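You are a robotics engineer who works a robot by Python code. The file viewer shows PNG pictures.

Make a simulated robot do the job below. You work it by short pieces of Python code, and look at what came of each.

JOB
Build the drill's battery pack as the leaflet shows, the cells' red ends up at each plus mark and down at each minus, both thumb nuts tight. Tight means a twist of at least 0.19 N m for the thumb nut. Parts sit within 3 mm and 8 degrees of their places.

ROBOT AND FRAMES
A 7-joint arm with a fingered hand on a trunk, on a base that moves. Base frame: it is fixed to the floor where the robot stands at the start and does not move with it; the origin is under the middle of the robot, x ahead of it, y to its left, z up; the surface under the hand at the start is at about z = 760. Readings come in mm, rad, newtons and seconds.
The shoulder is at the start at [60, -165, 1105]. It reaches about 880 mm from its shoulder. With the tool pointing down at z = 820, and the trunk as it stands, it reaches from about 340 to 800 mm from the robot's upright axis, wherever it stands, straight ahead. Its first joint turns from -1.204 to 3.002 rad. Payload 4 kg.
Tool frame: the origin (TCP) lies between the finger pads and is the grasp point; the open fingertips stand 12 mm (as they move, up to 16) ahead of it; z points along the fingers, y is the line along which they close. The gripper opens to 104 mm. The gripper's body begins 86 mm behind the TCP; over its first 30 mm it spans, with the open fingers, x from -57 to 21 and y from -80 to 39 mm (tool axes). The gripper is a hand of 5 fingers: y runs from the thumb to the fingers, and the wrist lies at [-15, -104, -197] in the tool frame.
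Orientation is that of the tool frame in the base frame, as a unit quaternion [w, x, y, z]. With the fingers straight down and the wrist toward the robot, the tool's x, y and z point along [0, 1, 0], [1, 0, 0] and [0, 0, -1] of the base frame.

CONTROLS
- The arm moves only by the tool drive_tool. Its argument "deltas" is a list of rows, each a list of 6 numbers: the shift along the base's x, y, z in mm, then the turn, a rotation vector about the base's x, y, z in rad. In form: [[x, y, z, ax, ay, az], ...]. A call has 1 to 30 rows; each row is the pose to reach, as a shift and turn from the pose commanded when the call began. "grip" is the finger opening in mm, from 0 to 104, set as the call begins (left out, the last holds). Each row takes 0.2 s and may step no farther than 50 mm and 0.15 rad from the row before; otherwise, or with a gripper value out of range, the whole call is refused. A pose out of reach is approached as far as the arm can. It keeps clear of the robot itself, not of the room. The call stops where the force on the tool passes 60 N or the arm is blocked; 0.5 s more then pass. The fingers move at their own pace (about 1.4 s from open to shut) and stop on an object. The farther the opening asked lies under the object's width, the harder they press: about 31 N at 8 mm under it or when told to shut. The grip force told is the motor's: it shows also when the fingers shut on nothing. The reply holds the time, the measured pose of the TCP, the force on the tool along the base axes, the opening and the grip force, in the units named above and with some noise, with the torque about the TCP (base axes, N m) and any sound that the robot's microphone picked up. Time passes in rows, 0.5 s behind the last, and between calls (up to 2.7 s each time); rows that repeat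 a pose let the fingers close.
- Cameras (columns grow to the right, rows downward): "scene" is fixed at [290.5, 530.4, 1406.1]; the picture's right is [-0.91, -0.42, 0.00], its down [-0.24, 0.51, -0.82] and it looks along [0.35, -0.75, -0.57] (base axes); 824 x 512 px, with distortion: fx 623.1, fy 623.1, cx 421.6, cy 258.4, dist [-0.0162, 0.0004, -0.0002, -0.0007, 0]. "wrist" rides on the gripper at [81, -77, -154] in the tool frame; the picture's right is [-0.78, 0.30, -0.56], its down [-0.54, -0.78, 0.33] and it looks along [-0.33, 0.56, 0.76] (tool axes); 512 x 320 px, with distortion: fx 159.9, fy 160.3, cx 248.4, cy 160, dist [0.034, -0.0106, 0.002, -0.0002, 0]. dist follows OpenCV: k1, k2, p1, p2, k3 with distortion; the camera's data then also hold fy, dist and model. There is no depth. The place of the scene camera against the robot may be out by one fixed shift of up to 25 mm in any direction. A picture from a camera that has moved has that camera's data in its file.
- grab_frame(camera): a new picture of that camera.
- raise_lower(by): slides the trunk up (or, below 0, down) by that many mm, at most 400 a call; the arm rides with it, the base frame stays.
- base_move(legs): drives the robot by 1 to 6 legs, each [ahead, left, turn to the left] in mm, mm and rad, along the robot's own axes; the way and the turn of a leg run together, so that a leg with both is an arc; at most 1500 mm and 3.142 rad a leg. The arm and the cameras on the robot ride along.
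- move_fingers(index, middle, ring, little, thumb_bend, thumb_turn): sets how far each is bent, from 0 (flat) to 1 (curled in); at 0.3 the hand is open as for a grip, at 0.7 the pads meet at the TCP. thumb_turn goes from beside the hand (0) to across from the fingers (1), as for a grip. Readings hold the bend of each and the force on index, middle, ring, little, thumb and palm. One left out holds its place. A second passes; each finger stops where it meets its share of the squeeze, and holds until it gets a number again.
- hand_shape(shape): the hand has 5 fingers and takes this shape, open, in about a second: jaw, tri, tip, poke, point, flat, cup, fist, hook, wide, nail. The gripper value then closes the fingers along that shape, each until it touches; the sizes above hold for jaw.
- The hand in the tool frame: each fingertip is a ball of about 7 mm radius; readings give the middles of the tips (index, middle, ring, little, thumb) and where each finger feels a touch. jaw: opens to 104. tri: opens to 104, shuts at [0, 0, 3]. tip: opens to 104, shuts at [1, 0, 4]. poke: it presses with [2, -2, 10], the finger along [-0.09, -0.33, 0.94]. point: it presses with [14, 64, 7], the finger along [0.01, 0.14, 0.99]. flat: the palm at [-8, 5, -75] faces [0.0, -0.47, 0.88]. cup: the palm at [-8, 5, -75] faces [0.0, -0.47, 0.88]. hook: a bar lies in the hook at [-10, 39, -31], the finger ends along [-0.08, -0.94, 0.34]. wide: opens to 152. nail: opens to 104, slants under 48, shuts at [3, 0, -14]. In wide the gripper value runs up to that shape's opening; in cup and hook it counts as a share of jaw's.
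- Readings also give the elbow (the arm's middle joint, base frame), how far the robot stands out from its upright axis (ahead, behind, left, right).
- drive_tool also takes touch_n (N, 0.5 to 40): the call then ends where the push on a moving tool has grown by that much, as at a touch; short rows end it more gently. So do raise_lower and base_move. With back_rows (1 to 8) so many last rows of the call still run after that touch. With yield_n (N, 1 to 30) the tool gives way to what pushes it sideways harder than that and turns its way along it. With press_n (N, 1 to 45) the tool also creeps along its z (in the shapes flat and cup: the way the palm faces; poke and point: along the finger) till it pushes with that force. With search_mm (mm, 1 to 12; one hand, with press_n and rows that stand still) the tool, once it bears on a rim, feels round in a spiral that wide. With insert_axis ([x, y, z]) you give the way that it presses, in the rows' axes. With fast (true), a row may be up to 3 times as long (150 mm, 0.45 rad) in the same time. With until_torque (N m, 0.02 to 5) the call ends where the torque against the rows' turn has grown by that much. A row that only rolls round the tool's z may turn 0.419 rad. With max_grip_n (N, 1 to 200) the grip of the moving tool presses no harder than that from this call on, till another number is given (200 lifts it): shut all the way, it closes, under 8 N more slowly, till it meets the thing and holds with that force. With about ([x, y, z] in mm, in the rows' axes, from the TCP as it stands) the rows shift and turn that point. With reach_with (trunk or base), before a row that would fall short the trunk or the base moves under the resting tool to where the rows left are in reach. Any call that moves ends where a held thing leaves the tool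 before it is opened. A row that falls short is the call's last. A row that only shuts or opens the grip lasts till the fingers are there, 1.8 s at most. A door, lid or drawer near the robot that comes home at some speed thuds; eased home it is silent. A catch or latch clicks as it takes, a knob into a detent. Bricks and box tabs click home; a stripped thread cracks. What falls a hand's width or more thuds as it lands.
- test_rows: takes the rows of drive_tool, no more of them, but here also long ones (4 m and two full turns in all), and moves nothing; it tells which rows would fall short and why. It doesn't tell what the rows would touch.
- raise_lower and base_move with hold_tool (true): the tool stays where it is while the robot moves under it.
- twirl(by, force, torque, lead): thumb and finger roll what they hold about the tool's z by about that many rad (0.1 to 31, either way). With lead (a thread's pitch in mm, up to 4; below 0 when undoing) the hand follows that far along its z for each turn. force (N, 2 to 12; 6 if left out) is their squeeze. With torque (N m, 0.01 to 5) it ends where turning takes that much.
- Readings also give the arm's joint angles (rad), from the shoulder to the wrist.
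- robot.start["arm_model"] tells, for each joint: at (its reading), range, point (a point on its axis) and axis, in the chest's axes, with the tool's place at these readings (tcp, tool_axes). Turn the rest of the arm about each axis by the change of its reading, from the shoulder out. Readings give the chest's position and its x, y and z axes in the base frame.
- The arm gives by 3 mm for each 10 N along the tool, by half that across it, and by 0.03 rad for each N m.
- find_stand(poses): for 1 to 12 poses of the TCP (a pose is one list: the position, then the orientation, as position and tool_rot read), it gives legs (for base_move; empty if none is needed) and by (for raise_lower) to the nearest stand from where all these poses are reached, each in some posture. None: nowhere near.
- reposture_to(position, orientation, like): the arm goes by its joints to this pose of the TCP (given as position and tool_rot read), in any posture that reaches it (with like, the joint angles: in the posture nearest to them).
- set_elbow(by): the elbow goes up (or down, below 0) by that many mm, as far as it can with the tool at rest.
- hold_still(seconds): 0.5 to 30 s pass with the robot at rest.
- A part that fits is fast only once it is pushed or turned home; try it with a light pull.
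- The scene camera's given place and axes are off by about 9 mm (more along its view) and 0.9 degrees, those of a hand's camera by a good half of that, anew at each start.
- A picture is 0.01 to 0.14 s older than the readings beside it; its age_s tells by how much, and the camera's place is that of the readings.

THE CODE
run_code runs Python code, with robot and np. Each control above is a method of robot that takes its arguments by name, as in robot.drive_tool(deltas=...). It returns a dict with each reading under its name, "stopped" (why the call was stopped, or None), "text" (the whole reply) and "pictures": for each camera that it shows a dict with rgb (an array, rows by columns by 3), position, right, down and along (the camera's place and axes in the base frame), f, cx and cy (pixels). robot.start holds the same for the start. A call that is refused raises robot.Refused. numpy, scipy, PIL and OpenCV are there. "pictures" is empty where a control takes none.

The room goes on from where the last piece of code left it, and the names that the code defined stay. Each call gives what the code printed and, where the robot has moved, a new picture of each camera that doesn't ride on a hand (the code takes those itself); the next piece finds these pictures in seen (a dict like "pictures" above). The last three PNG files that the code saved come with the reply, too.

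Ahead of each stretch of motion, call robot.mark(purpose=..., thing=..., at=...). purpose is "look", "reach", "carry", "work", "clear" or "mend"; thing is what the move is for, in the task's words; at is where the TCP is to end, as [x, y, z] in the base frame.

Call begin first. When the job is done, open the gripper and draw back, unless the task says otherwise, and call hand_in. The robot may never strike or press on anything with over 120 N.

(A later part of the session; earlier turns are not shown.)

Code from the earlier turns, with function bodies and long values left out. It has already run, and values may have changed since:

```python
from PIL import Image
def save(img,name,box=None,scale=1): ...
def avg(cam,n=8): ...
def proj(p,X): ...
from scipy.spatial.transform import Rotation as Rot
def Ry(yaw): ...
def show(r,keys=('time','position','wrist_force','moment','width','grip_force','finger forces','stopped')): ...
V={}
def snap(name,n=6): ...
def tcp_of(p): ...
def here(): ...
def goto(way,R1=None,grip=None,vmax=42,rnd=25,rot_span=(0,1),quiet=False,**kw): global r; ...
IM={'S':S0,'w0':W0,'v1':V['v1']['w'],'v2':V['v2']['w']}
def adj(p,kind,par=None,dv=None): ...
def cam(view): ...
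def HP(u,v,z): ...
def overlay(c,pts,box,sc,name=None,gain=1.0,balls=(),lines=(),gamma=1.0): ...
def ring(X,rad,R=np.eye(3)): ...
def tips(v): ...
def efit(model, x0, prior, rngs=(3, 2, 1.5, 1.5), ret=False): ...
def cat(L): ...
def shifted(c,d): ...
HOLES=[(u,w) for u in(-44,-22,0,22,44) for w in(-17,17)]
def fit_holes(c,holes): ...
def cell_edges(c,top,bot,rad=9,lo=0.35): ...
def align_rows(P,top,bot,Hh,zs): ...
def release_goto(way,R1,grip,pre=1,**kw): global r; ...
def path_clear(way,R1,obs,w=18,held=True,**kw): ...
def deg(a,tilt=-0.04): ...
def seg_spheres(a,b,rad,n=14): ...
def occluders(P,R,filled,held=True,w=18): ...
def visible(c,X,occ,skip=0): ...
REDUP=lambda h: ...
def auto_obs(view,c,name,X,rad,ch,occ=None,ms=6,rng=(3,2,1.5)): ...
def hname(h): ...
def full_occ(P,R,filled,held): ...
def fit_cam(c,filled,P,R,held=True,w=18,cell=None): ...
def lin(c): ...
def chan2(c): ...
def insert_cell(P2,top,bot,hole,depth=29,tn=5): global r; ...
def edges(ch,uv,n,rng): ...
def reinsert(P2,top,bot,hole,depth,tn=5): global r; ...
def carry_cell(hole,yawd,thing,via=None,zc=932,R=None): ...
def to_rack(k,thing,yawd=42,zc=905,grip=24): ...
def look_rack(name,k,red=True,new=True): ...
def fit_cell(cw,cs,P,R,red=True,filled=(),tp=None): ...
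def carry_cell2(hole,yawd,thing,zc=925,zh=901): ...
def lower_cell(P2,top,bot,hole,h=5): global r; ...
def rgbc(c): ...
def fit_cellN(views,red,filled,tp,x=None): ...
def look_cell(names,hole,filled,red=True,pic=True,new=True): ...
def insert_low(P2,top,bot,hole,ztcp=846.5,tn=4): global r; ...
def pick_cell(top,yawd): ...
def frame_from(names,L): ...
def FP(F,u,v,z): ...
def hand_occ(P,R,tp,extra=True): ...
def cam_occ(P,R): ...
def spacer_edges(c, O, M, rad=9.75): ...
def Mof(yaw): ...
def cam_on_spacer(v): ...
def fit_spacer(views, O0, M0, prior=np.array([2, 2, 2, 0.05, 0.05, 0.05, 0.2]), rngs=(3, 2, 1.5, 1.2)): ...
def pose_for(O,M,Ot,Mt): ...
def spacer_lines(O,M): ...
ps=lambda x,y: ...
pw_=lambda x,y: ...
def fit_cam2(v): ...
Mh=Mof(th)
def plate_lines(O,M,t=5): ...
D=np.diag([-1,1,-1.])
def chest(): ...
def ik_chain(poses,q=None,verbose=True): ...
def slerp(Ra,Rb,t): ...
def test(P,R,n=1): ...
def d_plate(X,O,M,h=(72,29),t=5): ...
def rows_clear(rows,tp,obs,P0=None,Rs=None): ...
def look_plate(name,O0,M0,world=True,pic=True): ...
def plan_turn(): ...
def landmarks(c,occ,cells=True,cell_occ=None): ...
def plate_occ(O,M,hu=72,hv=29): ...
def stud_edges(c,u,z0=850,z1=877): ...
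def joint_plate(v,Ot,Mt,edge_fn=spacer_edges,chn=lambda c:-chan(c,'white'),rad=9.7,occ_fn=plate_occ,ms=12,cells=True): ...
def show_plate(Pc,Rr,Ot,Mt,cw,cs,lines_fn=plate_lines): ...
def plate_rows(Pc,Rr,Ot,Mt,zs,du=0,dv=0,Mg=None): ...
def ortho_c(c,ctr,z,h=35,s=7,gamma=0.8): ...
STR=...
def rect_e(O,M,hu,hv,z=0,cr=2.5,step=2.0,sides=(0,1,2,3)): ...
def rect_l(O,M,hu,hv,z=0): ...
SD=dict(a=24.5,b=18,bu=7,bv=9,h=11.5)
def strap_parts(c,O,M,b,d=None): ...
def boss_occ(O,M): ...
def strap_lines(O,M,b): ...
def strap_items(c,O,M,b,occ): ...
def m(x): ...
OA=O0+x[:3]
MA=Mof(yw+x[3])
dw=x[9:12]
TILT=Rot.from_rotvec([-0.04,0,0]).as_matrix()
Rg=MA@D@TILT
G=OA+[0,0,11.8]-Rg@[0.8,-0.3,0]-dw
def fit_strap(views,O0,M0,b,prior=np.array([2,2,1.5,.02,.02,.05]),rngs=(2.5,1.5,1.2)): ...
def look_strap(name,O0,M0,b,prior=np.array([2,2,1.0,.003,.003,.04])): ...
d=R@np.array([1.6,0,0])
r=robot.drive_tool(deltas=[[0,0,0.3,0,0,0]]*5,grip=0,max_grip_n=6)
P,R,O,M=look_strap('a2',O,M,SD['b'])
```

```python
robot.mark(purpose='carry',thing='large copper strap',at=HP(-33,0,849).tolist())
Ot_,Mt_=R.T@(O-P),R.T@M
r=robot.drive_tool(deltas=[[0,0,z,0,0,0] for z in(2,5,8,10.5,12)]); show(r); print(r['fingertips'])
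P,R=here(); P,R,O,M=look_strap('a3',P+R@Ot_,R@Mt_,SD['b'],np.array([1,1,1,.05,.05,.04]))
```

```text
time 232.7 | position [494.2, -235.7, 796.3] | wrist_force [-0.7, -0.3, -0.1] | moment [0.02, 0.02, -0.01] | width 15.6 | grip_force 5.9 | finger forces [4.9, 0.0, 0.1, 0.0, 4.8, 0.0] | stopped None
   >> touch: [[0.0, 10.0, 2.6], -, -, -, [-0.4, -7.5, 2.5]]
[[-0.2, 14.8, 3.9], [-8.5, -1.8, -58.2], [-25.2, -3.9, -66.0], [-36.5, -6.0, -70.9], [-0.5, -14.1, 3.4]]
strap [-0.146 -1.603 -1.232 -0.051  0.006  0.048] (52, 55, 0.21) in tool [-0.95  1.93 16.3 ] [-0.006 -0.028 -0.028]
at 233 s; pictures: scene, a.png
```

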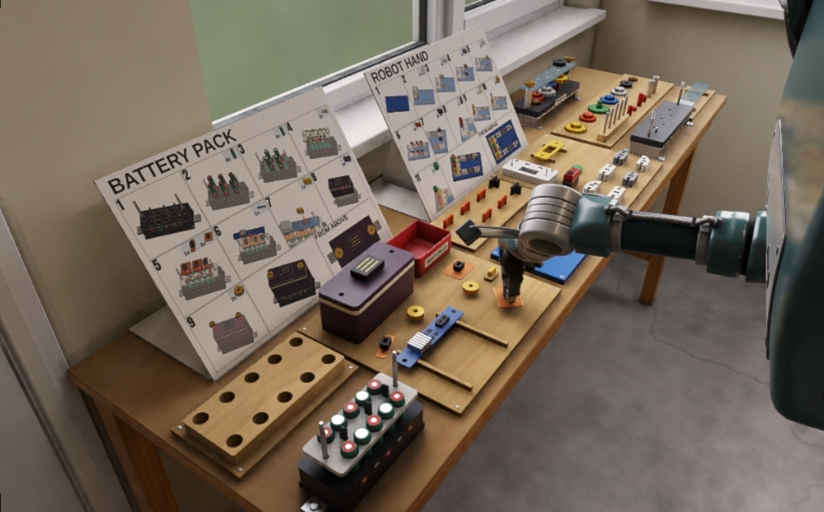

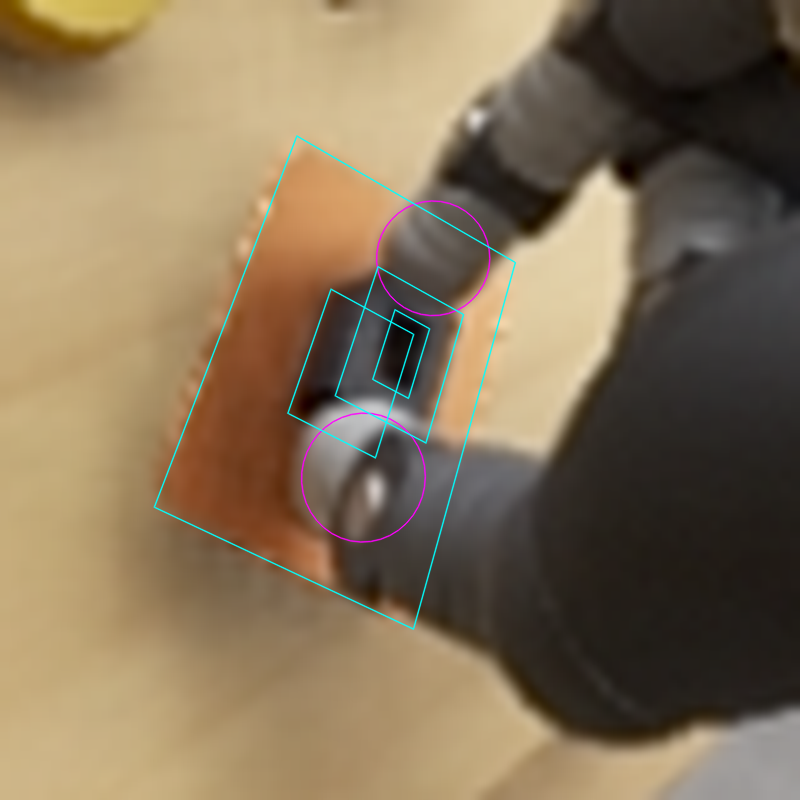

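```python
Pt,Rt=pose_for(HP(-33,0,850),Mh,Ot_,Mt_); P0=here()[0]
goto([[P0[0],P0[1],850],[520,-40,908],[Pt[0],Pt[1],908],Pt],Rt,rnd=30,vmax=32,rot_span=(0.05,0.75)); print(r['fingertips'])
def post_edges(u,ztop=843,zlo=835):
    return rect_l(HP(u,0,ztop),Mh,2,4)
def joint_strap(v,Ot,Mt,b,lm_cells=True,extra_occ=None):
    P,R=tcp_of(v['w']); cw=adj(v['w'],'w'); cs=adj(v['s'],'s'); tp=v['r']['fingertips']
    occ=cat([hand_occ(P,R,tp)]+[seg_spheres(HP(u,0,800),HP(u,0,877),4.5,25) for u in(-64,64)]); occs=cat([occ,cam_occ(P,R)]); O,M=P+R@Ot,R@Mt
    oc2=[occ,plate_occ(O,M,b+2,27),boss_occ(O,M)]+[seg_spheres(HP(u,0,825),HP(u,0,841),6,5) for u in(-33,11,44)]+(extra_occ or [])
    LM=landmarks(cw,cat(oc2),lm_cells)
    E=rect_e(HP(0,0,SPZ),Mh,72,29,0,5,16); q=Mh.T@(cw['position']-HP(0,0,0))
    E=rect_e(HP(0,0,SPZ),Mh,72,29,0,5,16,(0 if q[0]<0 else 1,2 if q[1]<0 else 3)); m_=visible(cw,E[0],cat(oc2+[seg_spheres(HP(*h,826),HP(*h,828),10,2) for h in HOLES]))
    if m_.any(): LM.append((rgbc(cw),*[e[m_] for e in E],10))
    iw=strap_items(cw,O,M,b,occ); isn=strap_items(cs,O,M,b,occs); chw,chs=rgbc(cw),rgbc(cs)
    def pose(x):
        Q=Rot.from_rotvec(x[3:6]).as_matrix(); return cw['position']+x[:3]+Q@(P-cw['position']),Q@R,Ot+x[6:9],Rot.from_rotvec(x[9:12]).as_matrix()@Mt
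    def m(x):
        c=shifted(cw,x[:6]); Pc,Rr,o_,m_=pose(x); O,M=Pc+Rr@o_,Rr@m_
        out=[(c,*l) for l in LM]
        for cc,ch,it in((c,chw,iw),(cs,chs,isn)): out+=[(cc,ch,*[e[k] for e in p_],8) for p_,k in zip(strap_parts(cc,O,M,b),it) if k.any()]
        return out
    x,i=efit(m,np.zeros(12),np.array([1.5,1.5,1.2,.003,.003,.003,.7,.7,.4,.015,.02,.03]),(2.5,1.5,1.2))
    Pc,Rr,o_,m_=pose(x); O,M=Pc+Rr@o_,Rr@m_
    print('hand corr',np.round(x[:3],2),np.round(x[3:6],4),i,'n lm',[len(l[1]) for l in LM],[k.sum() for k in iw],[k.sum() for k in isn])
    print('in tool',np.round(o_,2),np.round(Rot.from_matrix(m_@D).as_rotvec(),3),'| in holder',np.round(Mh.T@(O-HP(0,0,0)),2),np.round(Rot.from_matrix(Mh.T@M).as_rotvec(),4))
    c=shifted(cw,x[:6]); Ls=strap_lines(O,M,b)+[ring(HP(*h,833.7),7.1) for h in HOLES if REDUP(h)]+[rect_l(HP(0,0,SPZ),Mh,72,29)]; q=proj(cs,O)[0].astype(int)
    save(np.hstack([overlay(c,[],(190,145,290,245),7,lines=Ls,gamma=0.7),overlay(cs,[],(q[0]-50,q[1]-50,q[0]+50,q[1]+50),7,lines=Ls,gamma=0.7)]),'a.png')
    return Pc,Rr,o_,m_
SPZ=824.5
v=snap('a4',5); J=joint_strap(v,Ot_,Mt_,SD['b'])
```

```text
time 237.1 | position [566.1, 141.1, 865.7] | wrist_force [-0.4, 0.3, -0.9] | moment [-0.01, 0.0, -0.04] | width 15.6 | grip_force 5.9 | finger forces [4.8, 0.1, 0.1, 0.1, 4.8, 0.0] | stopped None
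   >> touch: [[0.0, 9.5, 2.8], -, -, -, [-0.2, -7.6, 2.9]]
   tcp [566.2 142.8 864.7] err [ 0.4  0.1 -0.3] rot err [ 0.006  -0.0005  0.0028] rows 20
[[-0.2, 14.8, 3.9], [-8.5, -1.8, -58.2], [-25.2, -3.9, -66.0], [-36.5, -6.0, -70.9], [-0.5, -14.1, 3.4]]
hand corr [-1.02  1.26 -0.95] [-0.0001 -0.0077  0.    ] (209, 215, 0.08) n lm [125, 11, 7] [np.int64(35), np.int64(11), np.int64(6)] [np.int64(20), np.int64(0), np.int64(0)]
in tool [-0.35  1.66 14.91] [ 0.024 -0.068 -0.008] | in holder [-34.26   1.48 849.49] [ 0.0206 -0.0627  0.0299]
at 237 s; pictures: scene, a.png
```

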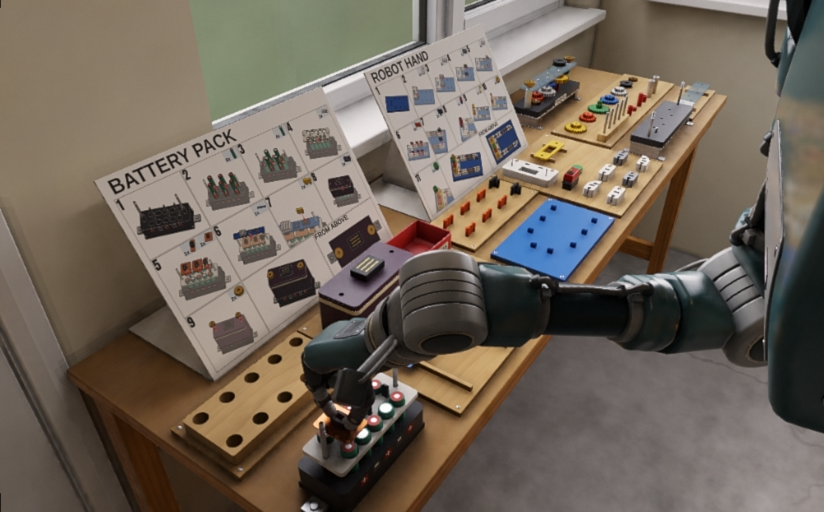

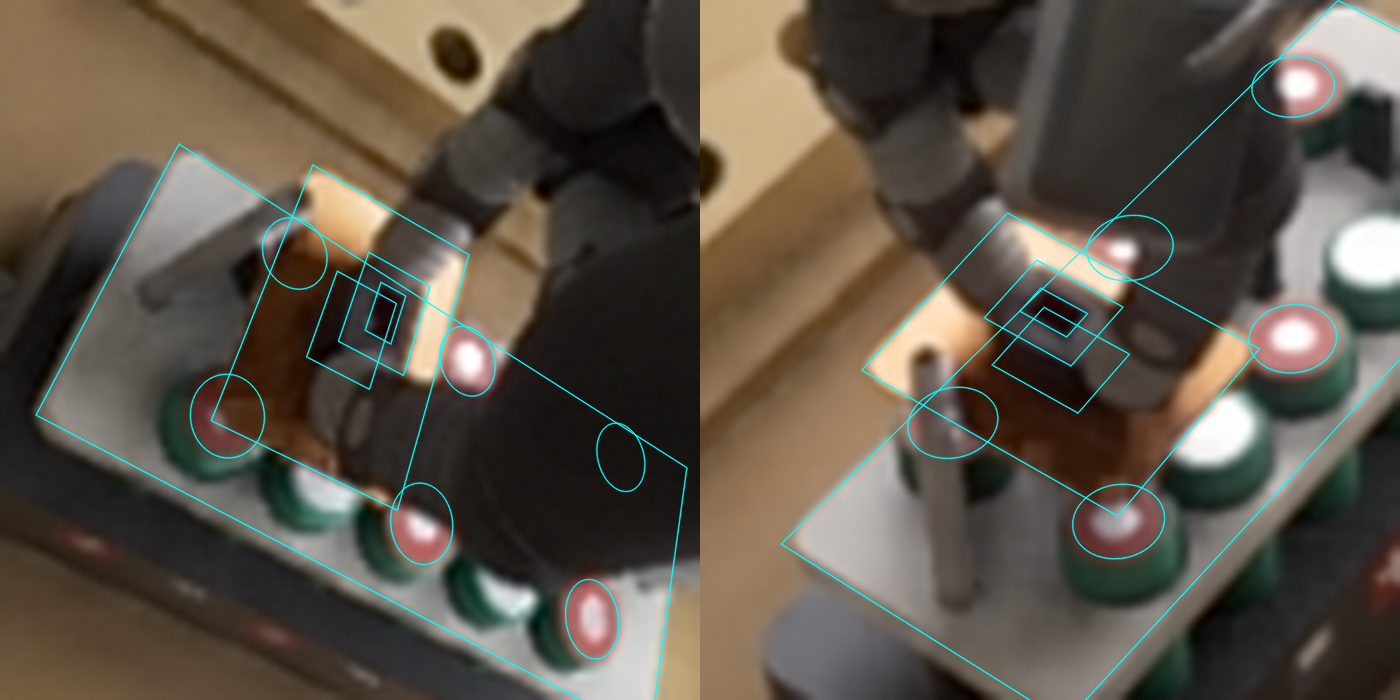

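```python
def strap_rows(J,u,zs,keep=0.6):
    Pc,Rr,Ot,Mt=J; rv=Rot.from_matrix(Mh.T@Rr@Mt).as_rotvec(); Mg=Mh@Rot.from_rotvec([rv[0]*keep,rv[1]*keep,0]).as_matrix()
    return plate_rows(Pc,Rr,Ot,Mt,zs,u,0,Mg)
r=robot.drive_tool(deltas=strap_rows(J,-33,[848.5,847,845.5,844,842,839.5,837,835,833.5,832.5]),touch_n=2.2); show(r); print(here()[0])
v=snap('a5',5); J2=joint_strap(v,J[2],J[3],SD['b'])
```

```text
time 239.7 | position [564.7, 139.6, 849.7] | wrist_force [-0.3, 0.2, 2.2] | moment [-0.01, 0.02, -0.02] | width 15.2 | grip_force 6.3 | finger forces [5.1, 0.0, 0.0, 0.0, 5.7, 0.1] | stopped stopped in row 10: the force on the tool changed by as much as was asked; the commanded pose now lies on the row's line, as far along as the tool got
   >> touch: [[-0.3, 9.9, 3.7], -, -, -, [-0.9, -7.8, 1.9]] / stopped in row 10: the force on the tool changed by as much as was asked; the commanded pose now lies on the row's line, as far along as the tool got
[564.68451226 141.37977084 849.84851485]
hand corr [-0.48  0.67 -2.14] [ 0.0002 -0.0055  0.001 ] (208, 234, 0.13) n lm [131, 32, 5] [np.int64(31), np.int64(12), np.int64(6)] [np.int64(17), np.int64(0), np.int64(0)]
in tool [-1.14  1.95 14.91] [ 0.015 -0.093 -0.005] | in holder [-31.66   0.84 833.21] [ 0.0229 -0.0665 -0.0029]
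at 240 s; pictures: scene, a.png
```

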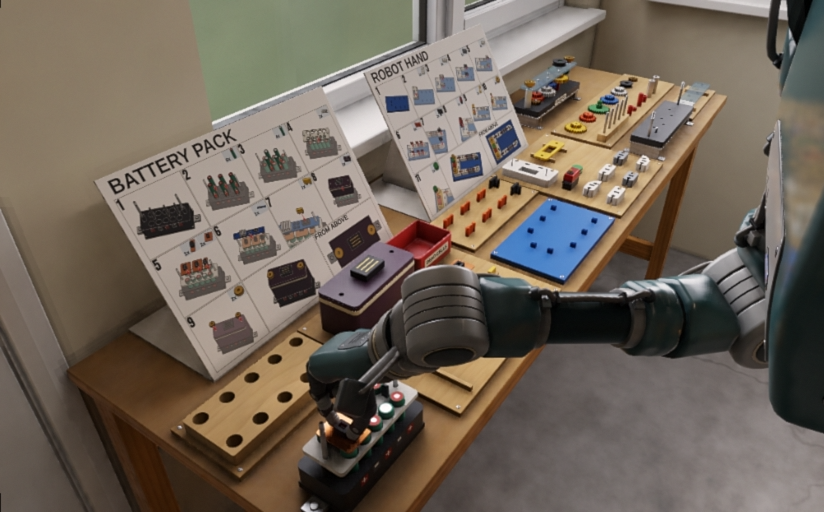

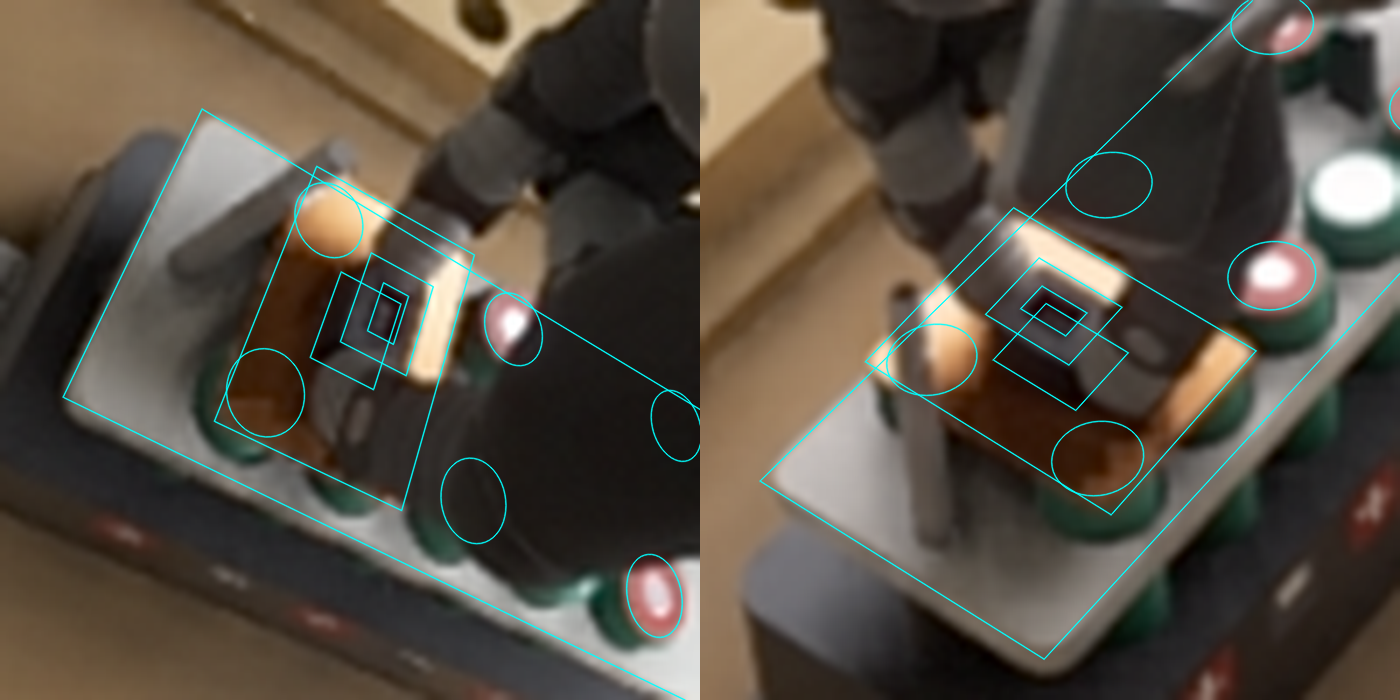

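```python
OB=np.r_[STR['B'][0],766.4]; MB=Mof(STR['B'][1]); RB=Ry(STR['B'][1]+np.pi/2)@TILT
A=OB+[0,0,30]; P0,Rs=here()
robot.mark(purpose='reach',thing='large copper strap',at=[A[0],A[1],780.])
release_goto([[P0[0],P0[1],905],[585,-20,905],[A[0],A[1],850],A],RB,25,rnd=25)
v=V['b0']=dict(w=avg('wrist',5),s=avg('scene',5),r=r); P,R=tcp_of(v['w']); cw=adj(v['w'],'w'); cs=adj(v['s'],'s'); occ=hand_occ(P,R,r['fingertips'])
OB,MB,x,i=fit_strap([(cam('S'),None),(cam('a0') if 'a0' in IM else shifted(adj(V['a0']['w'],'w'),dw),None)],OB,MB,SD['b'],np.array([3,3,.1,.001,.001,.08]),(3,2,1.2)); print(OB,x,i)
P,R,O,M=look_strap('b1',OB,MB,SD['b'],np.array([2,2,1.5,.003,.003,.03]))
q=proj(cs,HP(-20,0,830))[0].astype(int); overlay(cs,[],(q[0]-55,q[1]-55,q[0]+55,q[1]+55),8,'b.png',lines=strap_lines(HP(-33,0,834.7),Mh,SD['b']),gamma=0.7)
```

```text
time 245.1 | position [598.6, -286.3, 795.0] | wrist_force [-0.2, 0.1, 0.4] | moment [-0.03, 0.04, 0.04] | width 26.7 | grip_force 0.1 | finger forces [0.0, 0.1, 0.0, 0.1, 0.1, 0.0] | stopped None
   tcp [ 600.6 -285.1  793.2] err [ 0.6  0.9 -3.2] rot err [-0.0014  0.0033 -0.0035] rows 18
[ 600.59200213 -288.70920653  766.38138759] [ 0.59200213 -2.70920653 -0.01861241  0.00000097 -0.00033037  0.00723734] (154, 160, 0.36)
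strap [ 0.958 -1.512 -1.96  -0.001 -0.001  0.019] (59, 60, 0.25) in tool [-4.88  0.58 28.82] [ 0.029 -0.027  1.541]
at 245 s; pictures: scene, a.png, b.png
```

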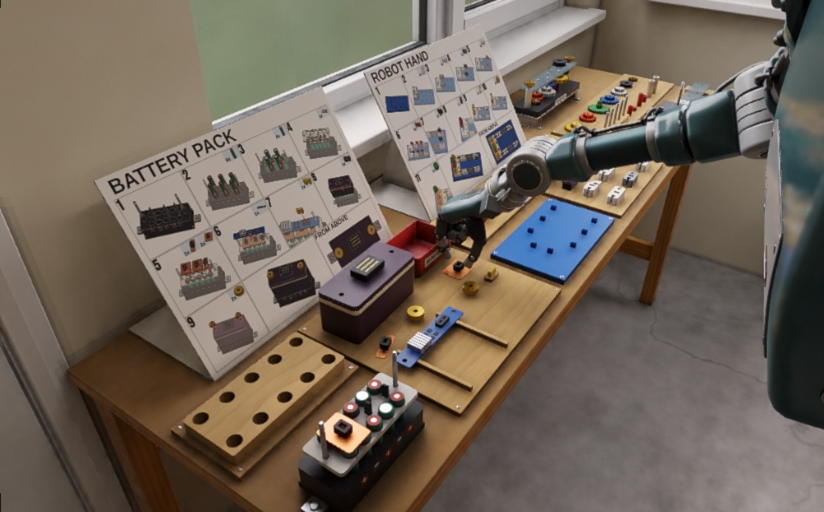

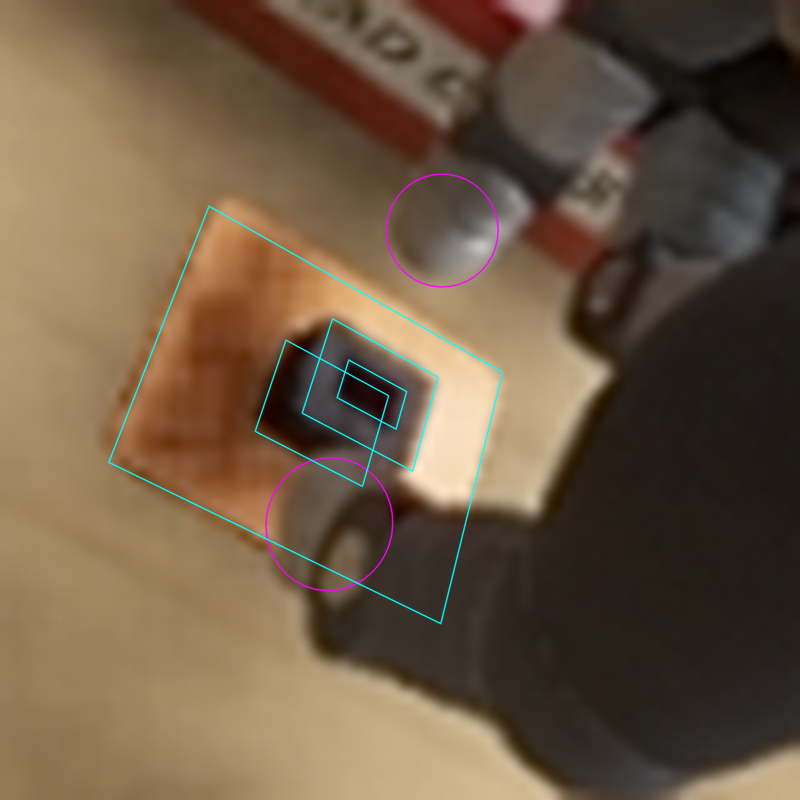

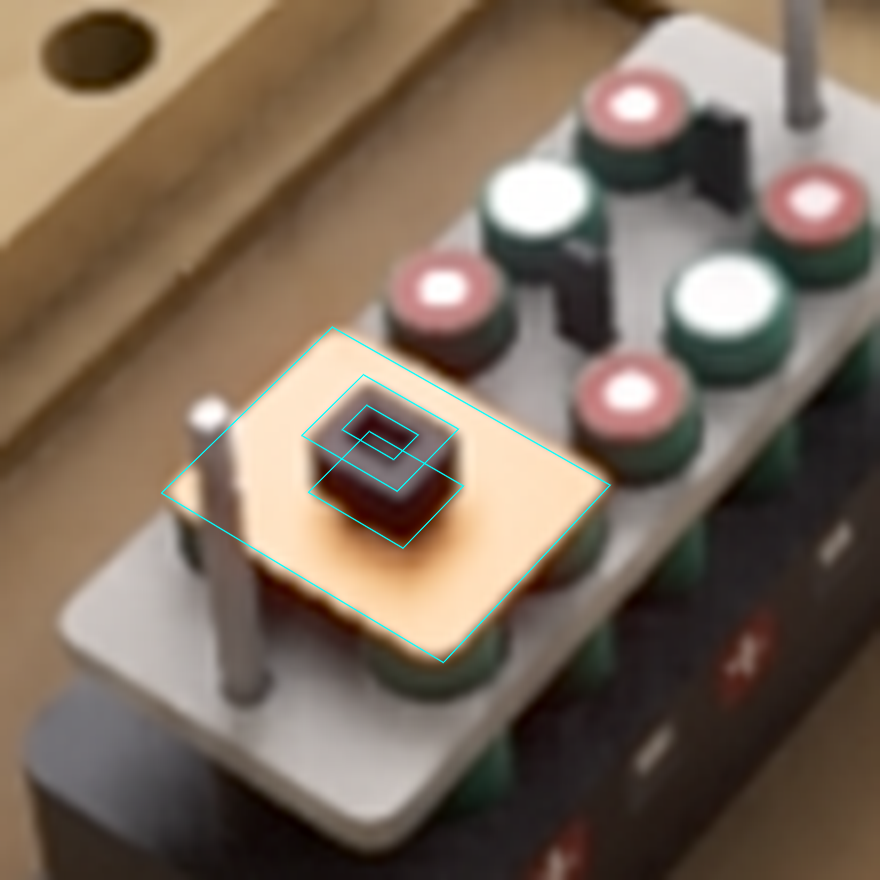

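```python
v=V['b0']; P,R=tcp_of(v['w']); cw=adj(v['w'],'w'); occ=hand_occ(P,R,r['fingertips'])
OB,MB,x,i=fit_strap([(cam('S'),None)],np.r_[600.5,-287,766.4],Mof(STR['B'][1]),SD['b'],np.array([3,3,.05,.001,.001,.08]),(2,1.5,1.2)); print(OB,np.round(x,3),i)
best=[]
for dz in(0,2):
  for dy in(-2,0,2):
    O,M,x,i=fit_strap([(cw,occ)],OB+[0,dy,dz],MB,SD['b'],np.array([3,3,1.0,.002,.002,.03]),(2,1.5,1.2)); print(np.round(O,1),np.round(x[5],3),i,np.round(R.T@(O-P),1)); best.append((i[2],O,M))
_,O,M=min(best,key=lambda t:t[0])
a=overlay(cw,[],(205,160,275,230),10,lines=strap_lines(O,M,SD['b']),gamma=0.7); b=overlay(cw,[],(205,160,275,230),10,gamma=0.7)
save(np.hstack([a,b]),'a.png')
c=cam('S'); q=proj(c,OB)[0].astype(int); overlay(c,[],(q[0]-25,q[1]-25,q[0]+25,q[1]+25),14,'b.png',lines=strap_lines(OB,MB,SD['b']))
```

```text
[ 601.03000523 -287.37123654  766.40097105] [ 0.53  -0.371  0.001 -0.    -0.    -0.006] (74, 80, 0.21)
[ 601.6 -290.3  764.3] 0.03 (58, 59, 0.27) [-4.9  0.6 28.9]
[ 600.1 -286.8  769.7] -0.005 (60, 60, 0.18) [-1.7 -1.1 23.5]
[ 601.6 -284.4  766.2] 0.061 (40, 62, 0.29) [ 0.9 -0.1 27. ]
[ 602.1 -290.8  763.3] -0.001 (58, 59, 0.2) [-5.4  1.1 30. ]
[ 603.9 -291.5  762.4] -0.024 (57, 60, 0.16) [-5.8  3.  31. ]
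[ 600.3 -287.   769.4] -0.011 (62, 62, 0.18) [-1.8 -0.9 23.8]
at 245 s; pictures: a.png, b.png
```

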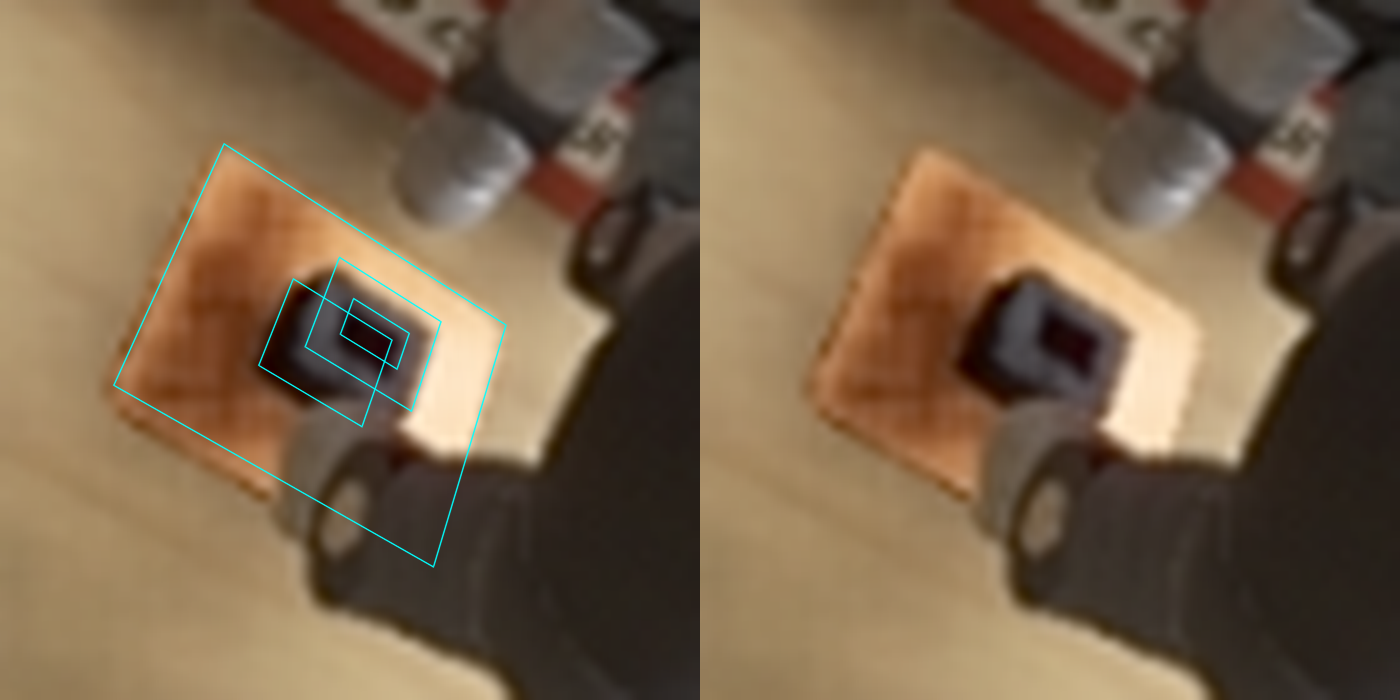

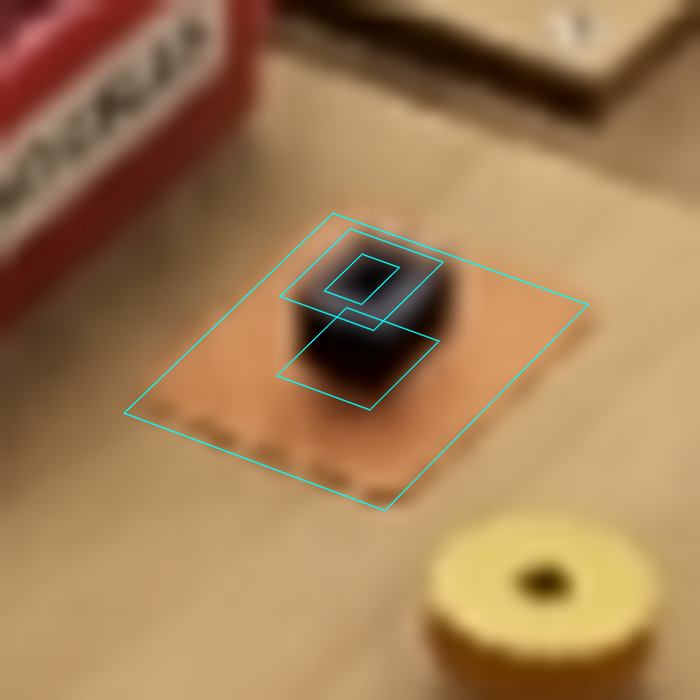

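```python
import inspect
v=snap('b2',4)
P,R=tcp_of(v['w']); cw=adj(v['w'],'w'); cs=adj(v['s'],'s')
print(P,R)
O=np.array([600.2,-286.9,769.5]); M=Mof(np.deg2rad(-97.5)+np.pi/2)
print(np.round(R.T@(O-P),2))
a=overlay(cw,[],(195,145,295,245),8,lines=strap_lines(O,M,18.1),gamma=0.7,balls=[(t,7) for t in tips(v)[[0,4]]])
b=overlay(cw,[],(195,145,295,245),8,gamma=0.7)
save(np.hstack([a,b]),'a.png')
Image.fromarray(v['s']['rgb'].astype(np.uint8)).resize((1648,1024),Image.LANCZOS).save('b.png')
Image.fromarray(v['w']['rgb'].astype(np.uint8)).resize((1536,960),Image.LANCZOS).save('c.png')
```

```text
[ 600.58537485 -285.11606947  793.19084729] [[ 0.13404178  0.99031094  0.03629102]
 [ 0.99097402 -0.13388451 -0.00674069]
 [-0.00181658  0.03686699 -0.99931853]]
[-1.78 -1.02 23.67]
at 245 s; pictures: a.png, b.png, c.png
```

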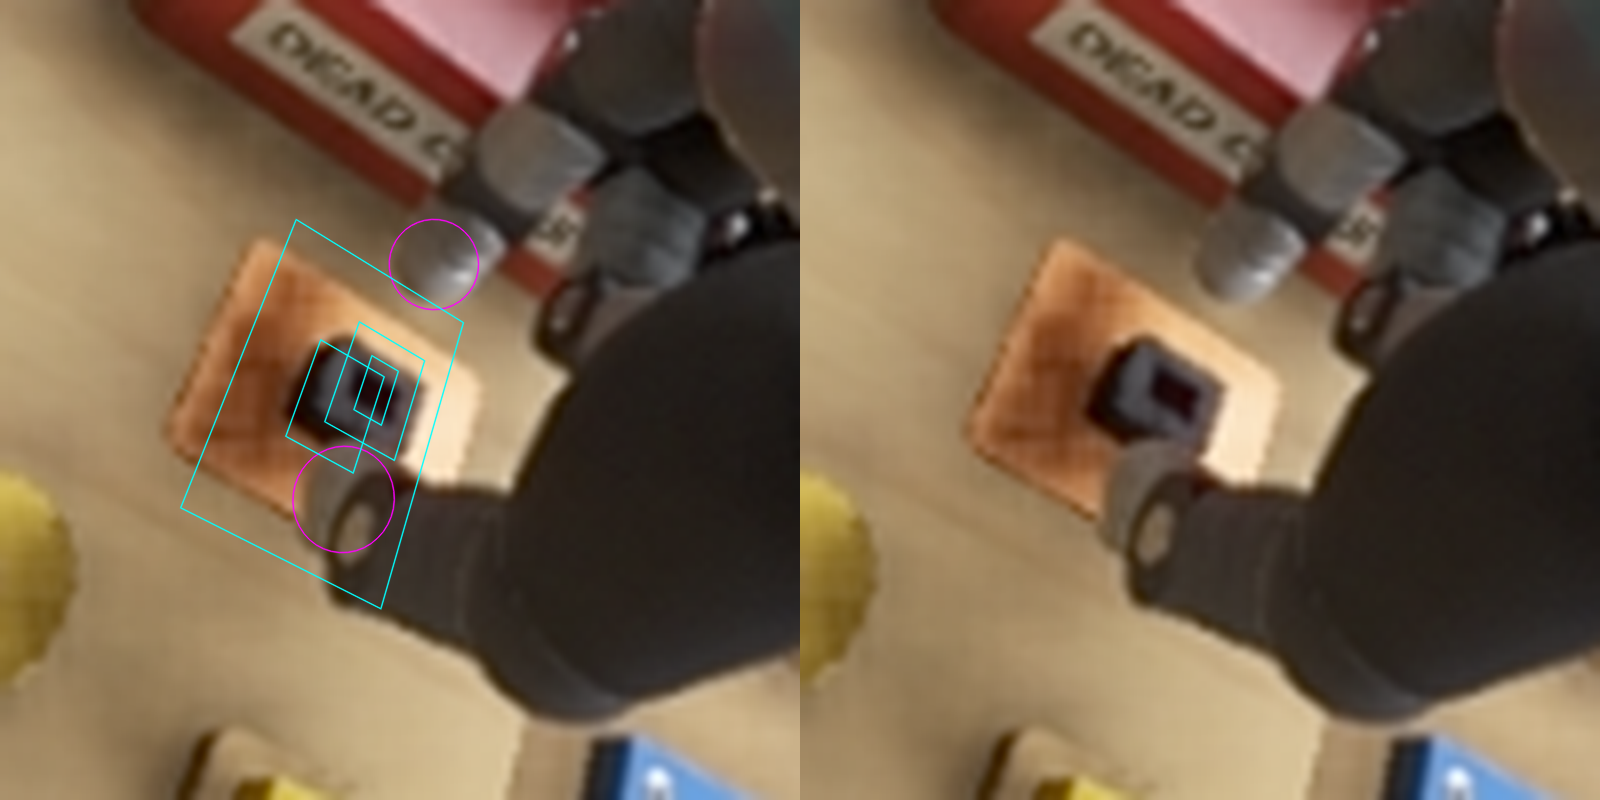

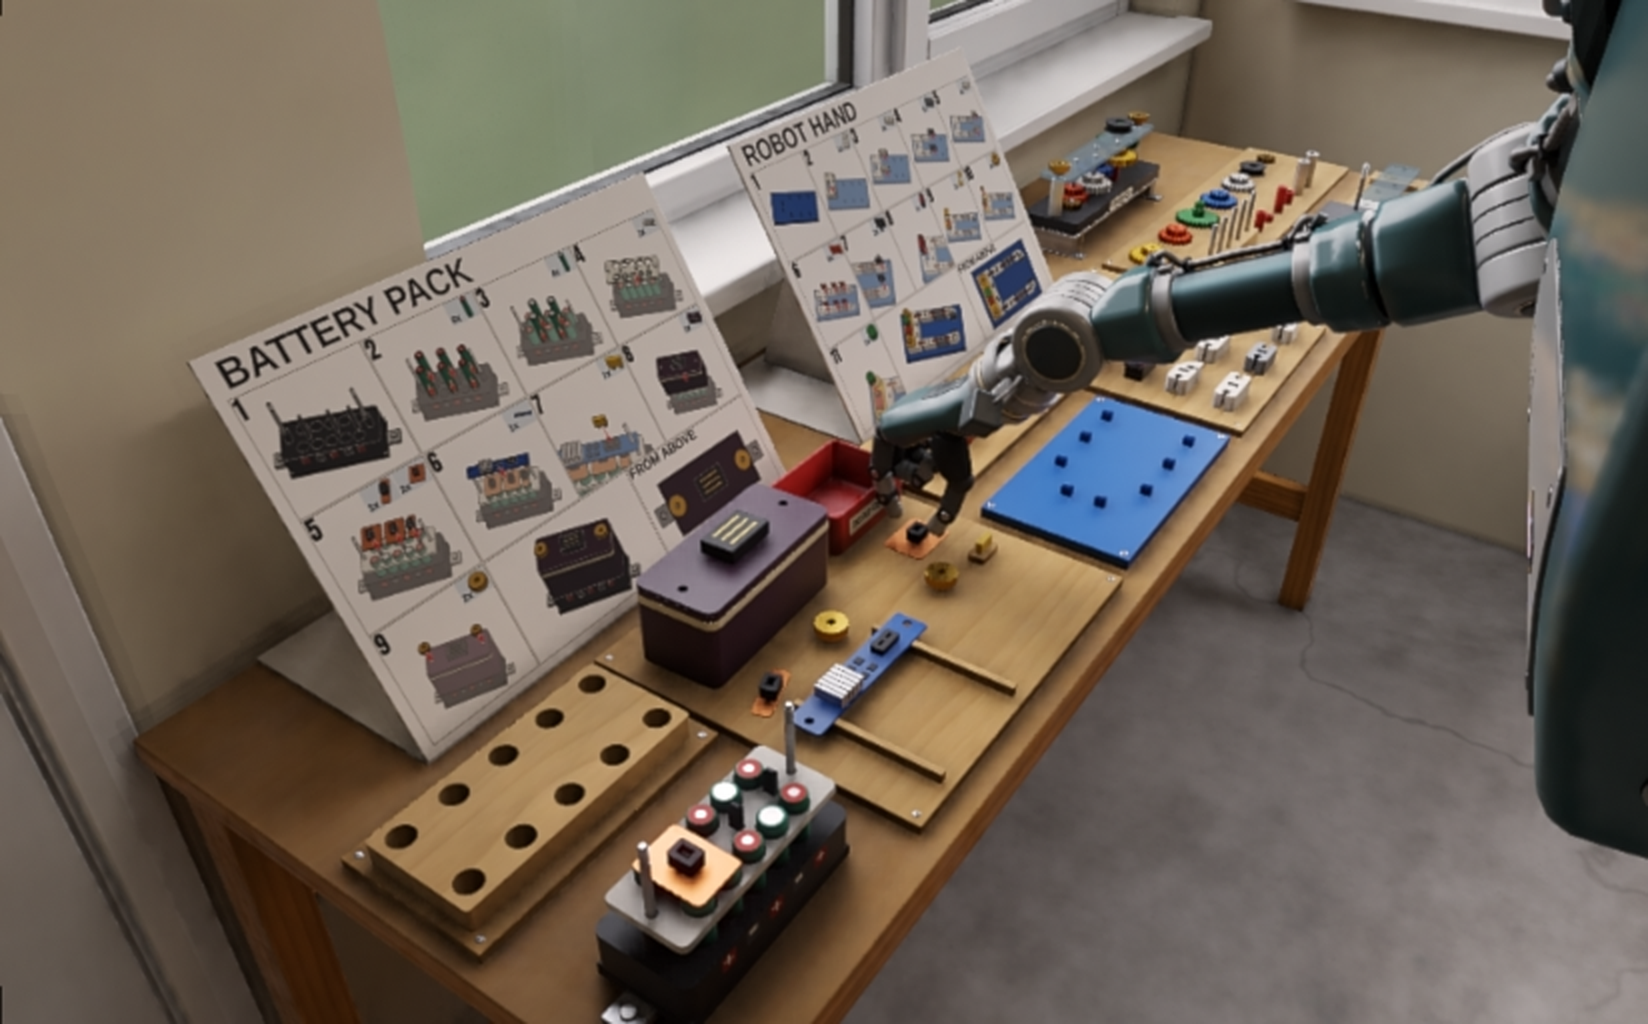

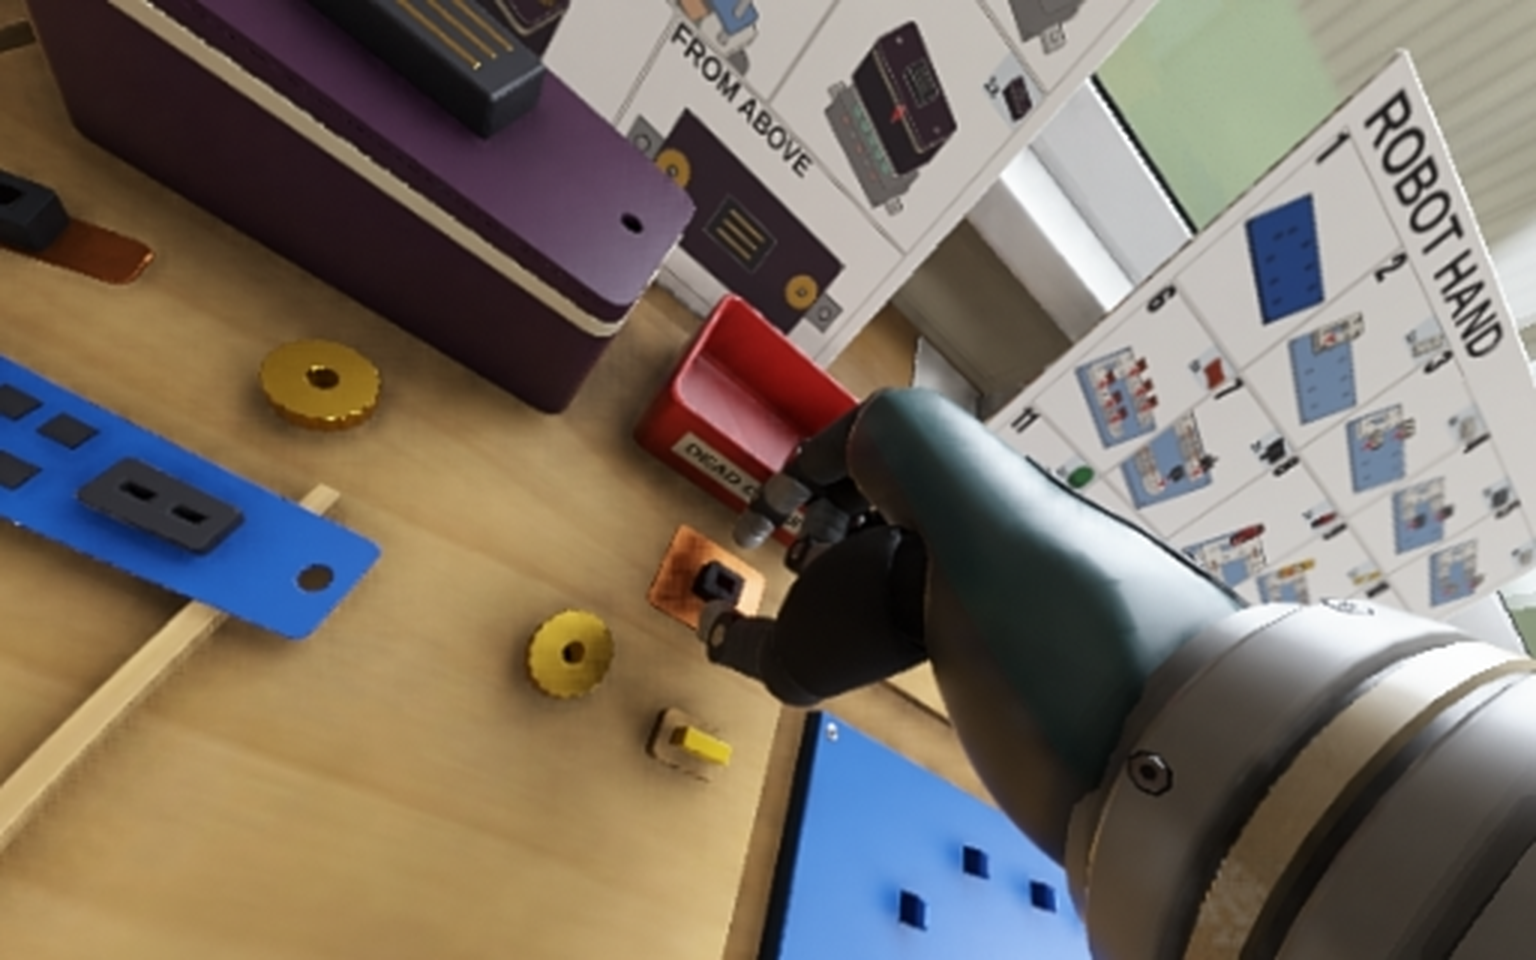

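```python
print(Mof(0))
M=Mof(np.deg2rad(-97.5))
P,R,O,M=look_strap('b2',np.array([600.2,-286.9,769.5]),M,18.1,prior=np.array([1,1,0.3,.003,.003,.04]))
print(r['fingertips'])
```

```text
[[ 0.  1.  0.]
 [-1.  0.  0.]
 [ 0.  0.  1.]]
strap [ 1.107 -1.961 -3.256  0.    -0.089 -0.039] (60, 60, 0.13) in tool [-3.57  0.22 26.98] [-0.03   0.051  1.607]
[[-0.3, 19.0, 4.2], [-8.2, -4.2, -47.5], [-25.0, -7.0, -55.5], [-35.8, -8.3, -61.5], [1.5, -20.5, 3.7]]
at 245 s; pictures: a.png
```

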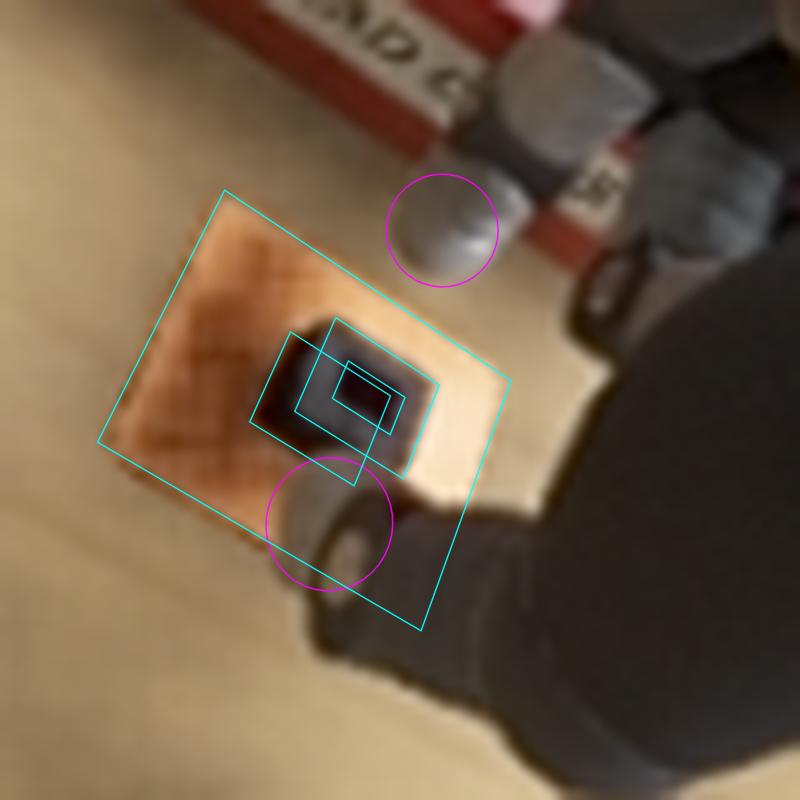

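```python
P,R=here()
sh=R[:,0]*-2.3; sh[2]=0
robot.mark(purpose='reach',thing='large strap',at=list(np.round(P+sh+[0,0,-9.5],1)))
rows=[list(sh*k+[0,0,-z])+[0,0,0] for k,z in [(0.7,2.5),(1,5),(1,7),(1,8.5),(1,10),(1,11.5),(1,13)]]
r=robot.drive_tool(deltas=rows,touch_n=1.8); show(r)
P,R,O,M=look_strap('b3',np.array([600.2,-286.9,769.5]),Mof(np.deg2rad(-98.5)),18.1,prior=np.array([1,1,0.3,.003,.003,.04]))
print(P,r['fingertips'],r.get('finger forces'))
```

```text
time 247.1 | position [600.3, -289.5, 781.5] | wrist_force [0.2, -0.2, -0.3] | moment [-0.01, 0.02, 0.01] | width 26.7 | grip_force 0.1 | finger forces [0.0, 0.1, 0.1, 0.0, 0.1, 0.0] | stopped None
strap [ 1.28  -2.237 -3.295  0.001 -0.001 -0.059] (54, 58, 0.18) in tool [-1.51  1.   16.02] [ 0.03  -0.03   1.644]
[ 600.09268985 -287.42161145  782.17057983] [[-0.3, 19.0, 4.2], [-8.2, -4.2, -47.5], [-25.0, -7.0, -55.5], [-35.8, -8.3, -61.5], [1.5, -20.5, 3.7]] [0.0, 0.1, 0.1, 0.0, 0.1, 0.0]
at 247 s; pictures: scene, a.png
```

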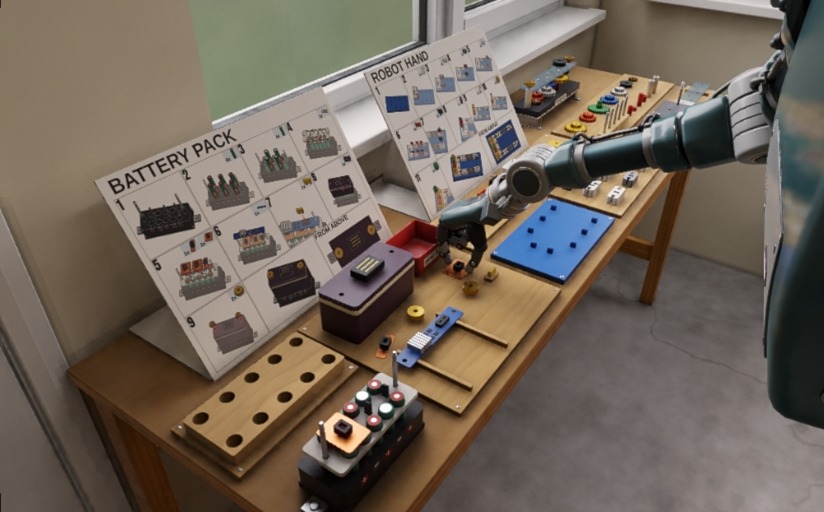

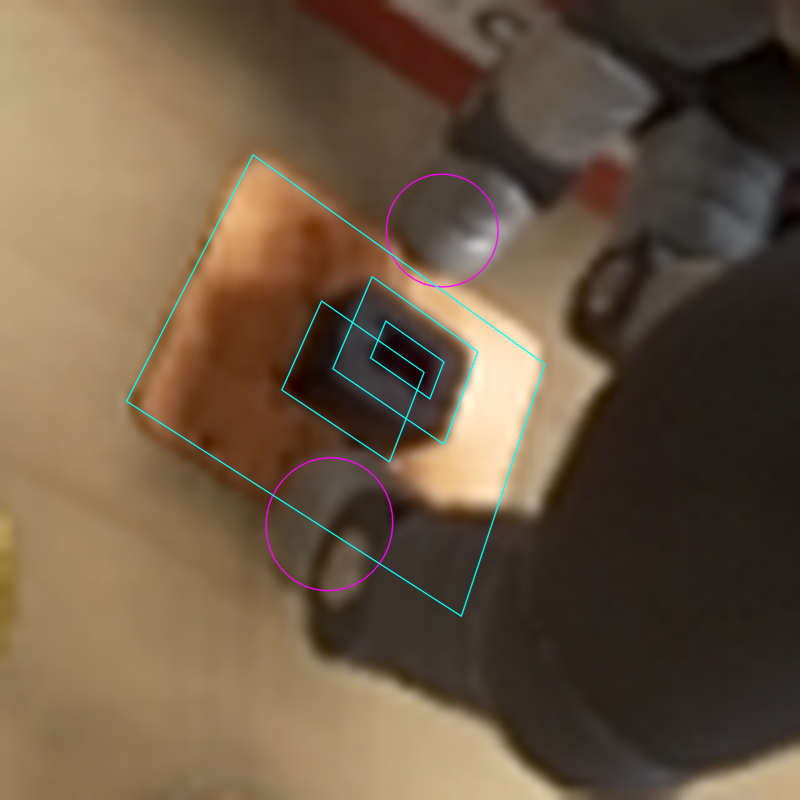

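```python
sh=R@np.array([-1.6,1.3,0]); sh[2]=0
rows=[list(sh*k+[0,0,-z])+[0,0,-0.055*k] for k,z in [(0.8,0.7),(1,1.6),(1,2.6),(1,3.6),(1,4.6)]]
r=robot.drive_tool(deltas=rows,touch_n=1.8); show(r)
P,R,O,M=look_strap('b4',O,M,18.1,prior=np.array([1,1,0.5,.003,.003,.04]))
print(P,r['fingertips'],r.get('finger forces'))
```

```text
time 248.3 | position [600.6, -290.5, 781.8] | wrist_force [-0.8, -0.2, 0.7] | moment [0.0, 0.03, -0.01] | width 26.4 | grip_force 0.2 | finger forces [0.1, 0.0, 0.0, 0.0, 0.7, 0.1] | stopped stopped in row 4: the force on the tool changed by as much as was asked; the commanded pose now lies on the row's line, as far along as the tool got
   >> touch: [-, -, -, -, [3.8, -23.2, 12.0]] / stopped in row 4: the force on the tool changed by as much as was asked; the commanded pose now lies on the row's line, as far along as the tool got
strap [-1.021 -0.383 -0.493  0.001 -0.    -0.008] (52, 59, 0.19) in tool [-0.48  0.   16.38] [ 0.028 -0.029  1.602]
[ 599.9437554  -288.96542111  782.07992334] [[-0.3, 19.0, 4.2], [-8.2, -4.2, -47.5], [-25.0, -7.0, -55.5], [-35.8, -8.3, -61.5], [0.5, -20.1, 2.9]] [0.1, 0.0, 0.0, 0.0, 0.7, 0.1]
at 248 s; pictures: scene, a.png
```

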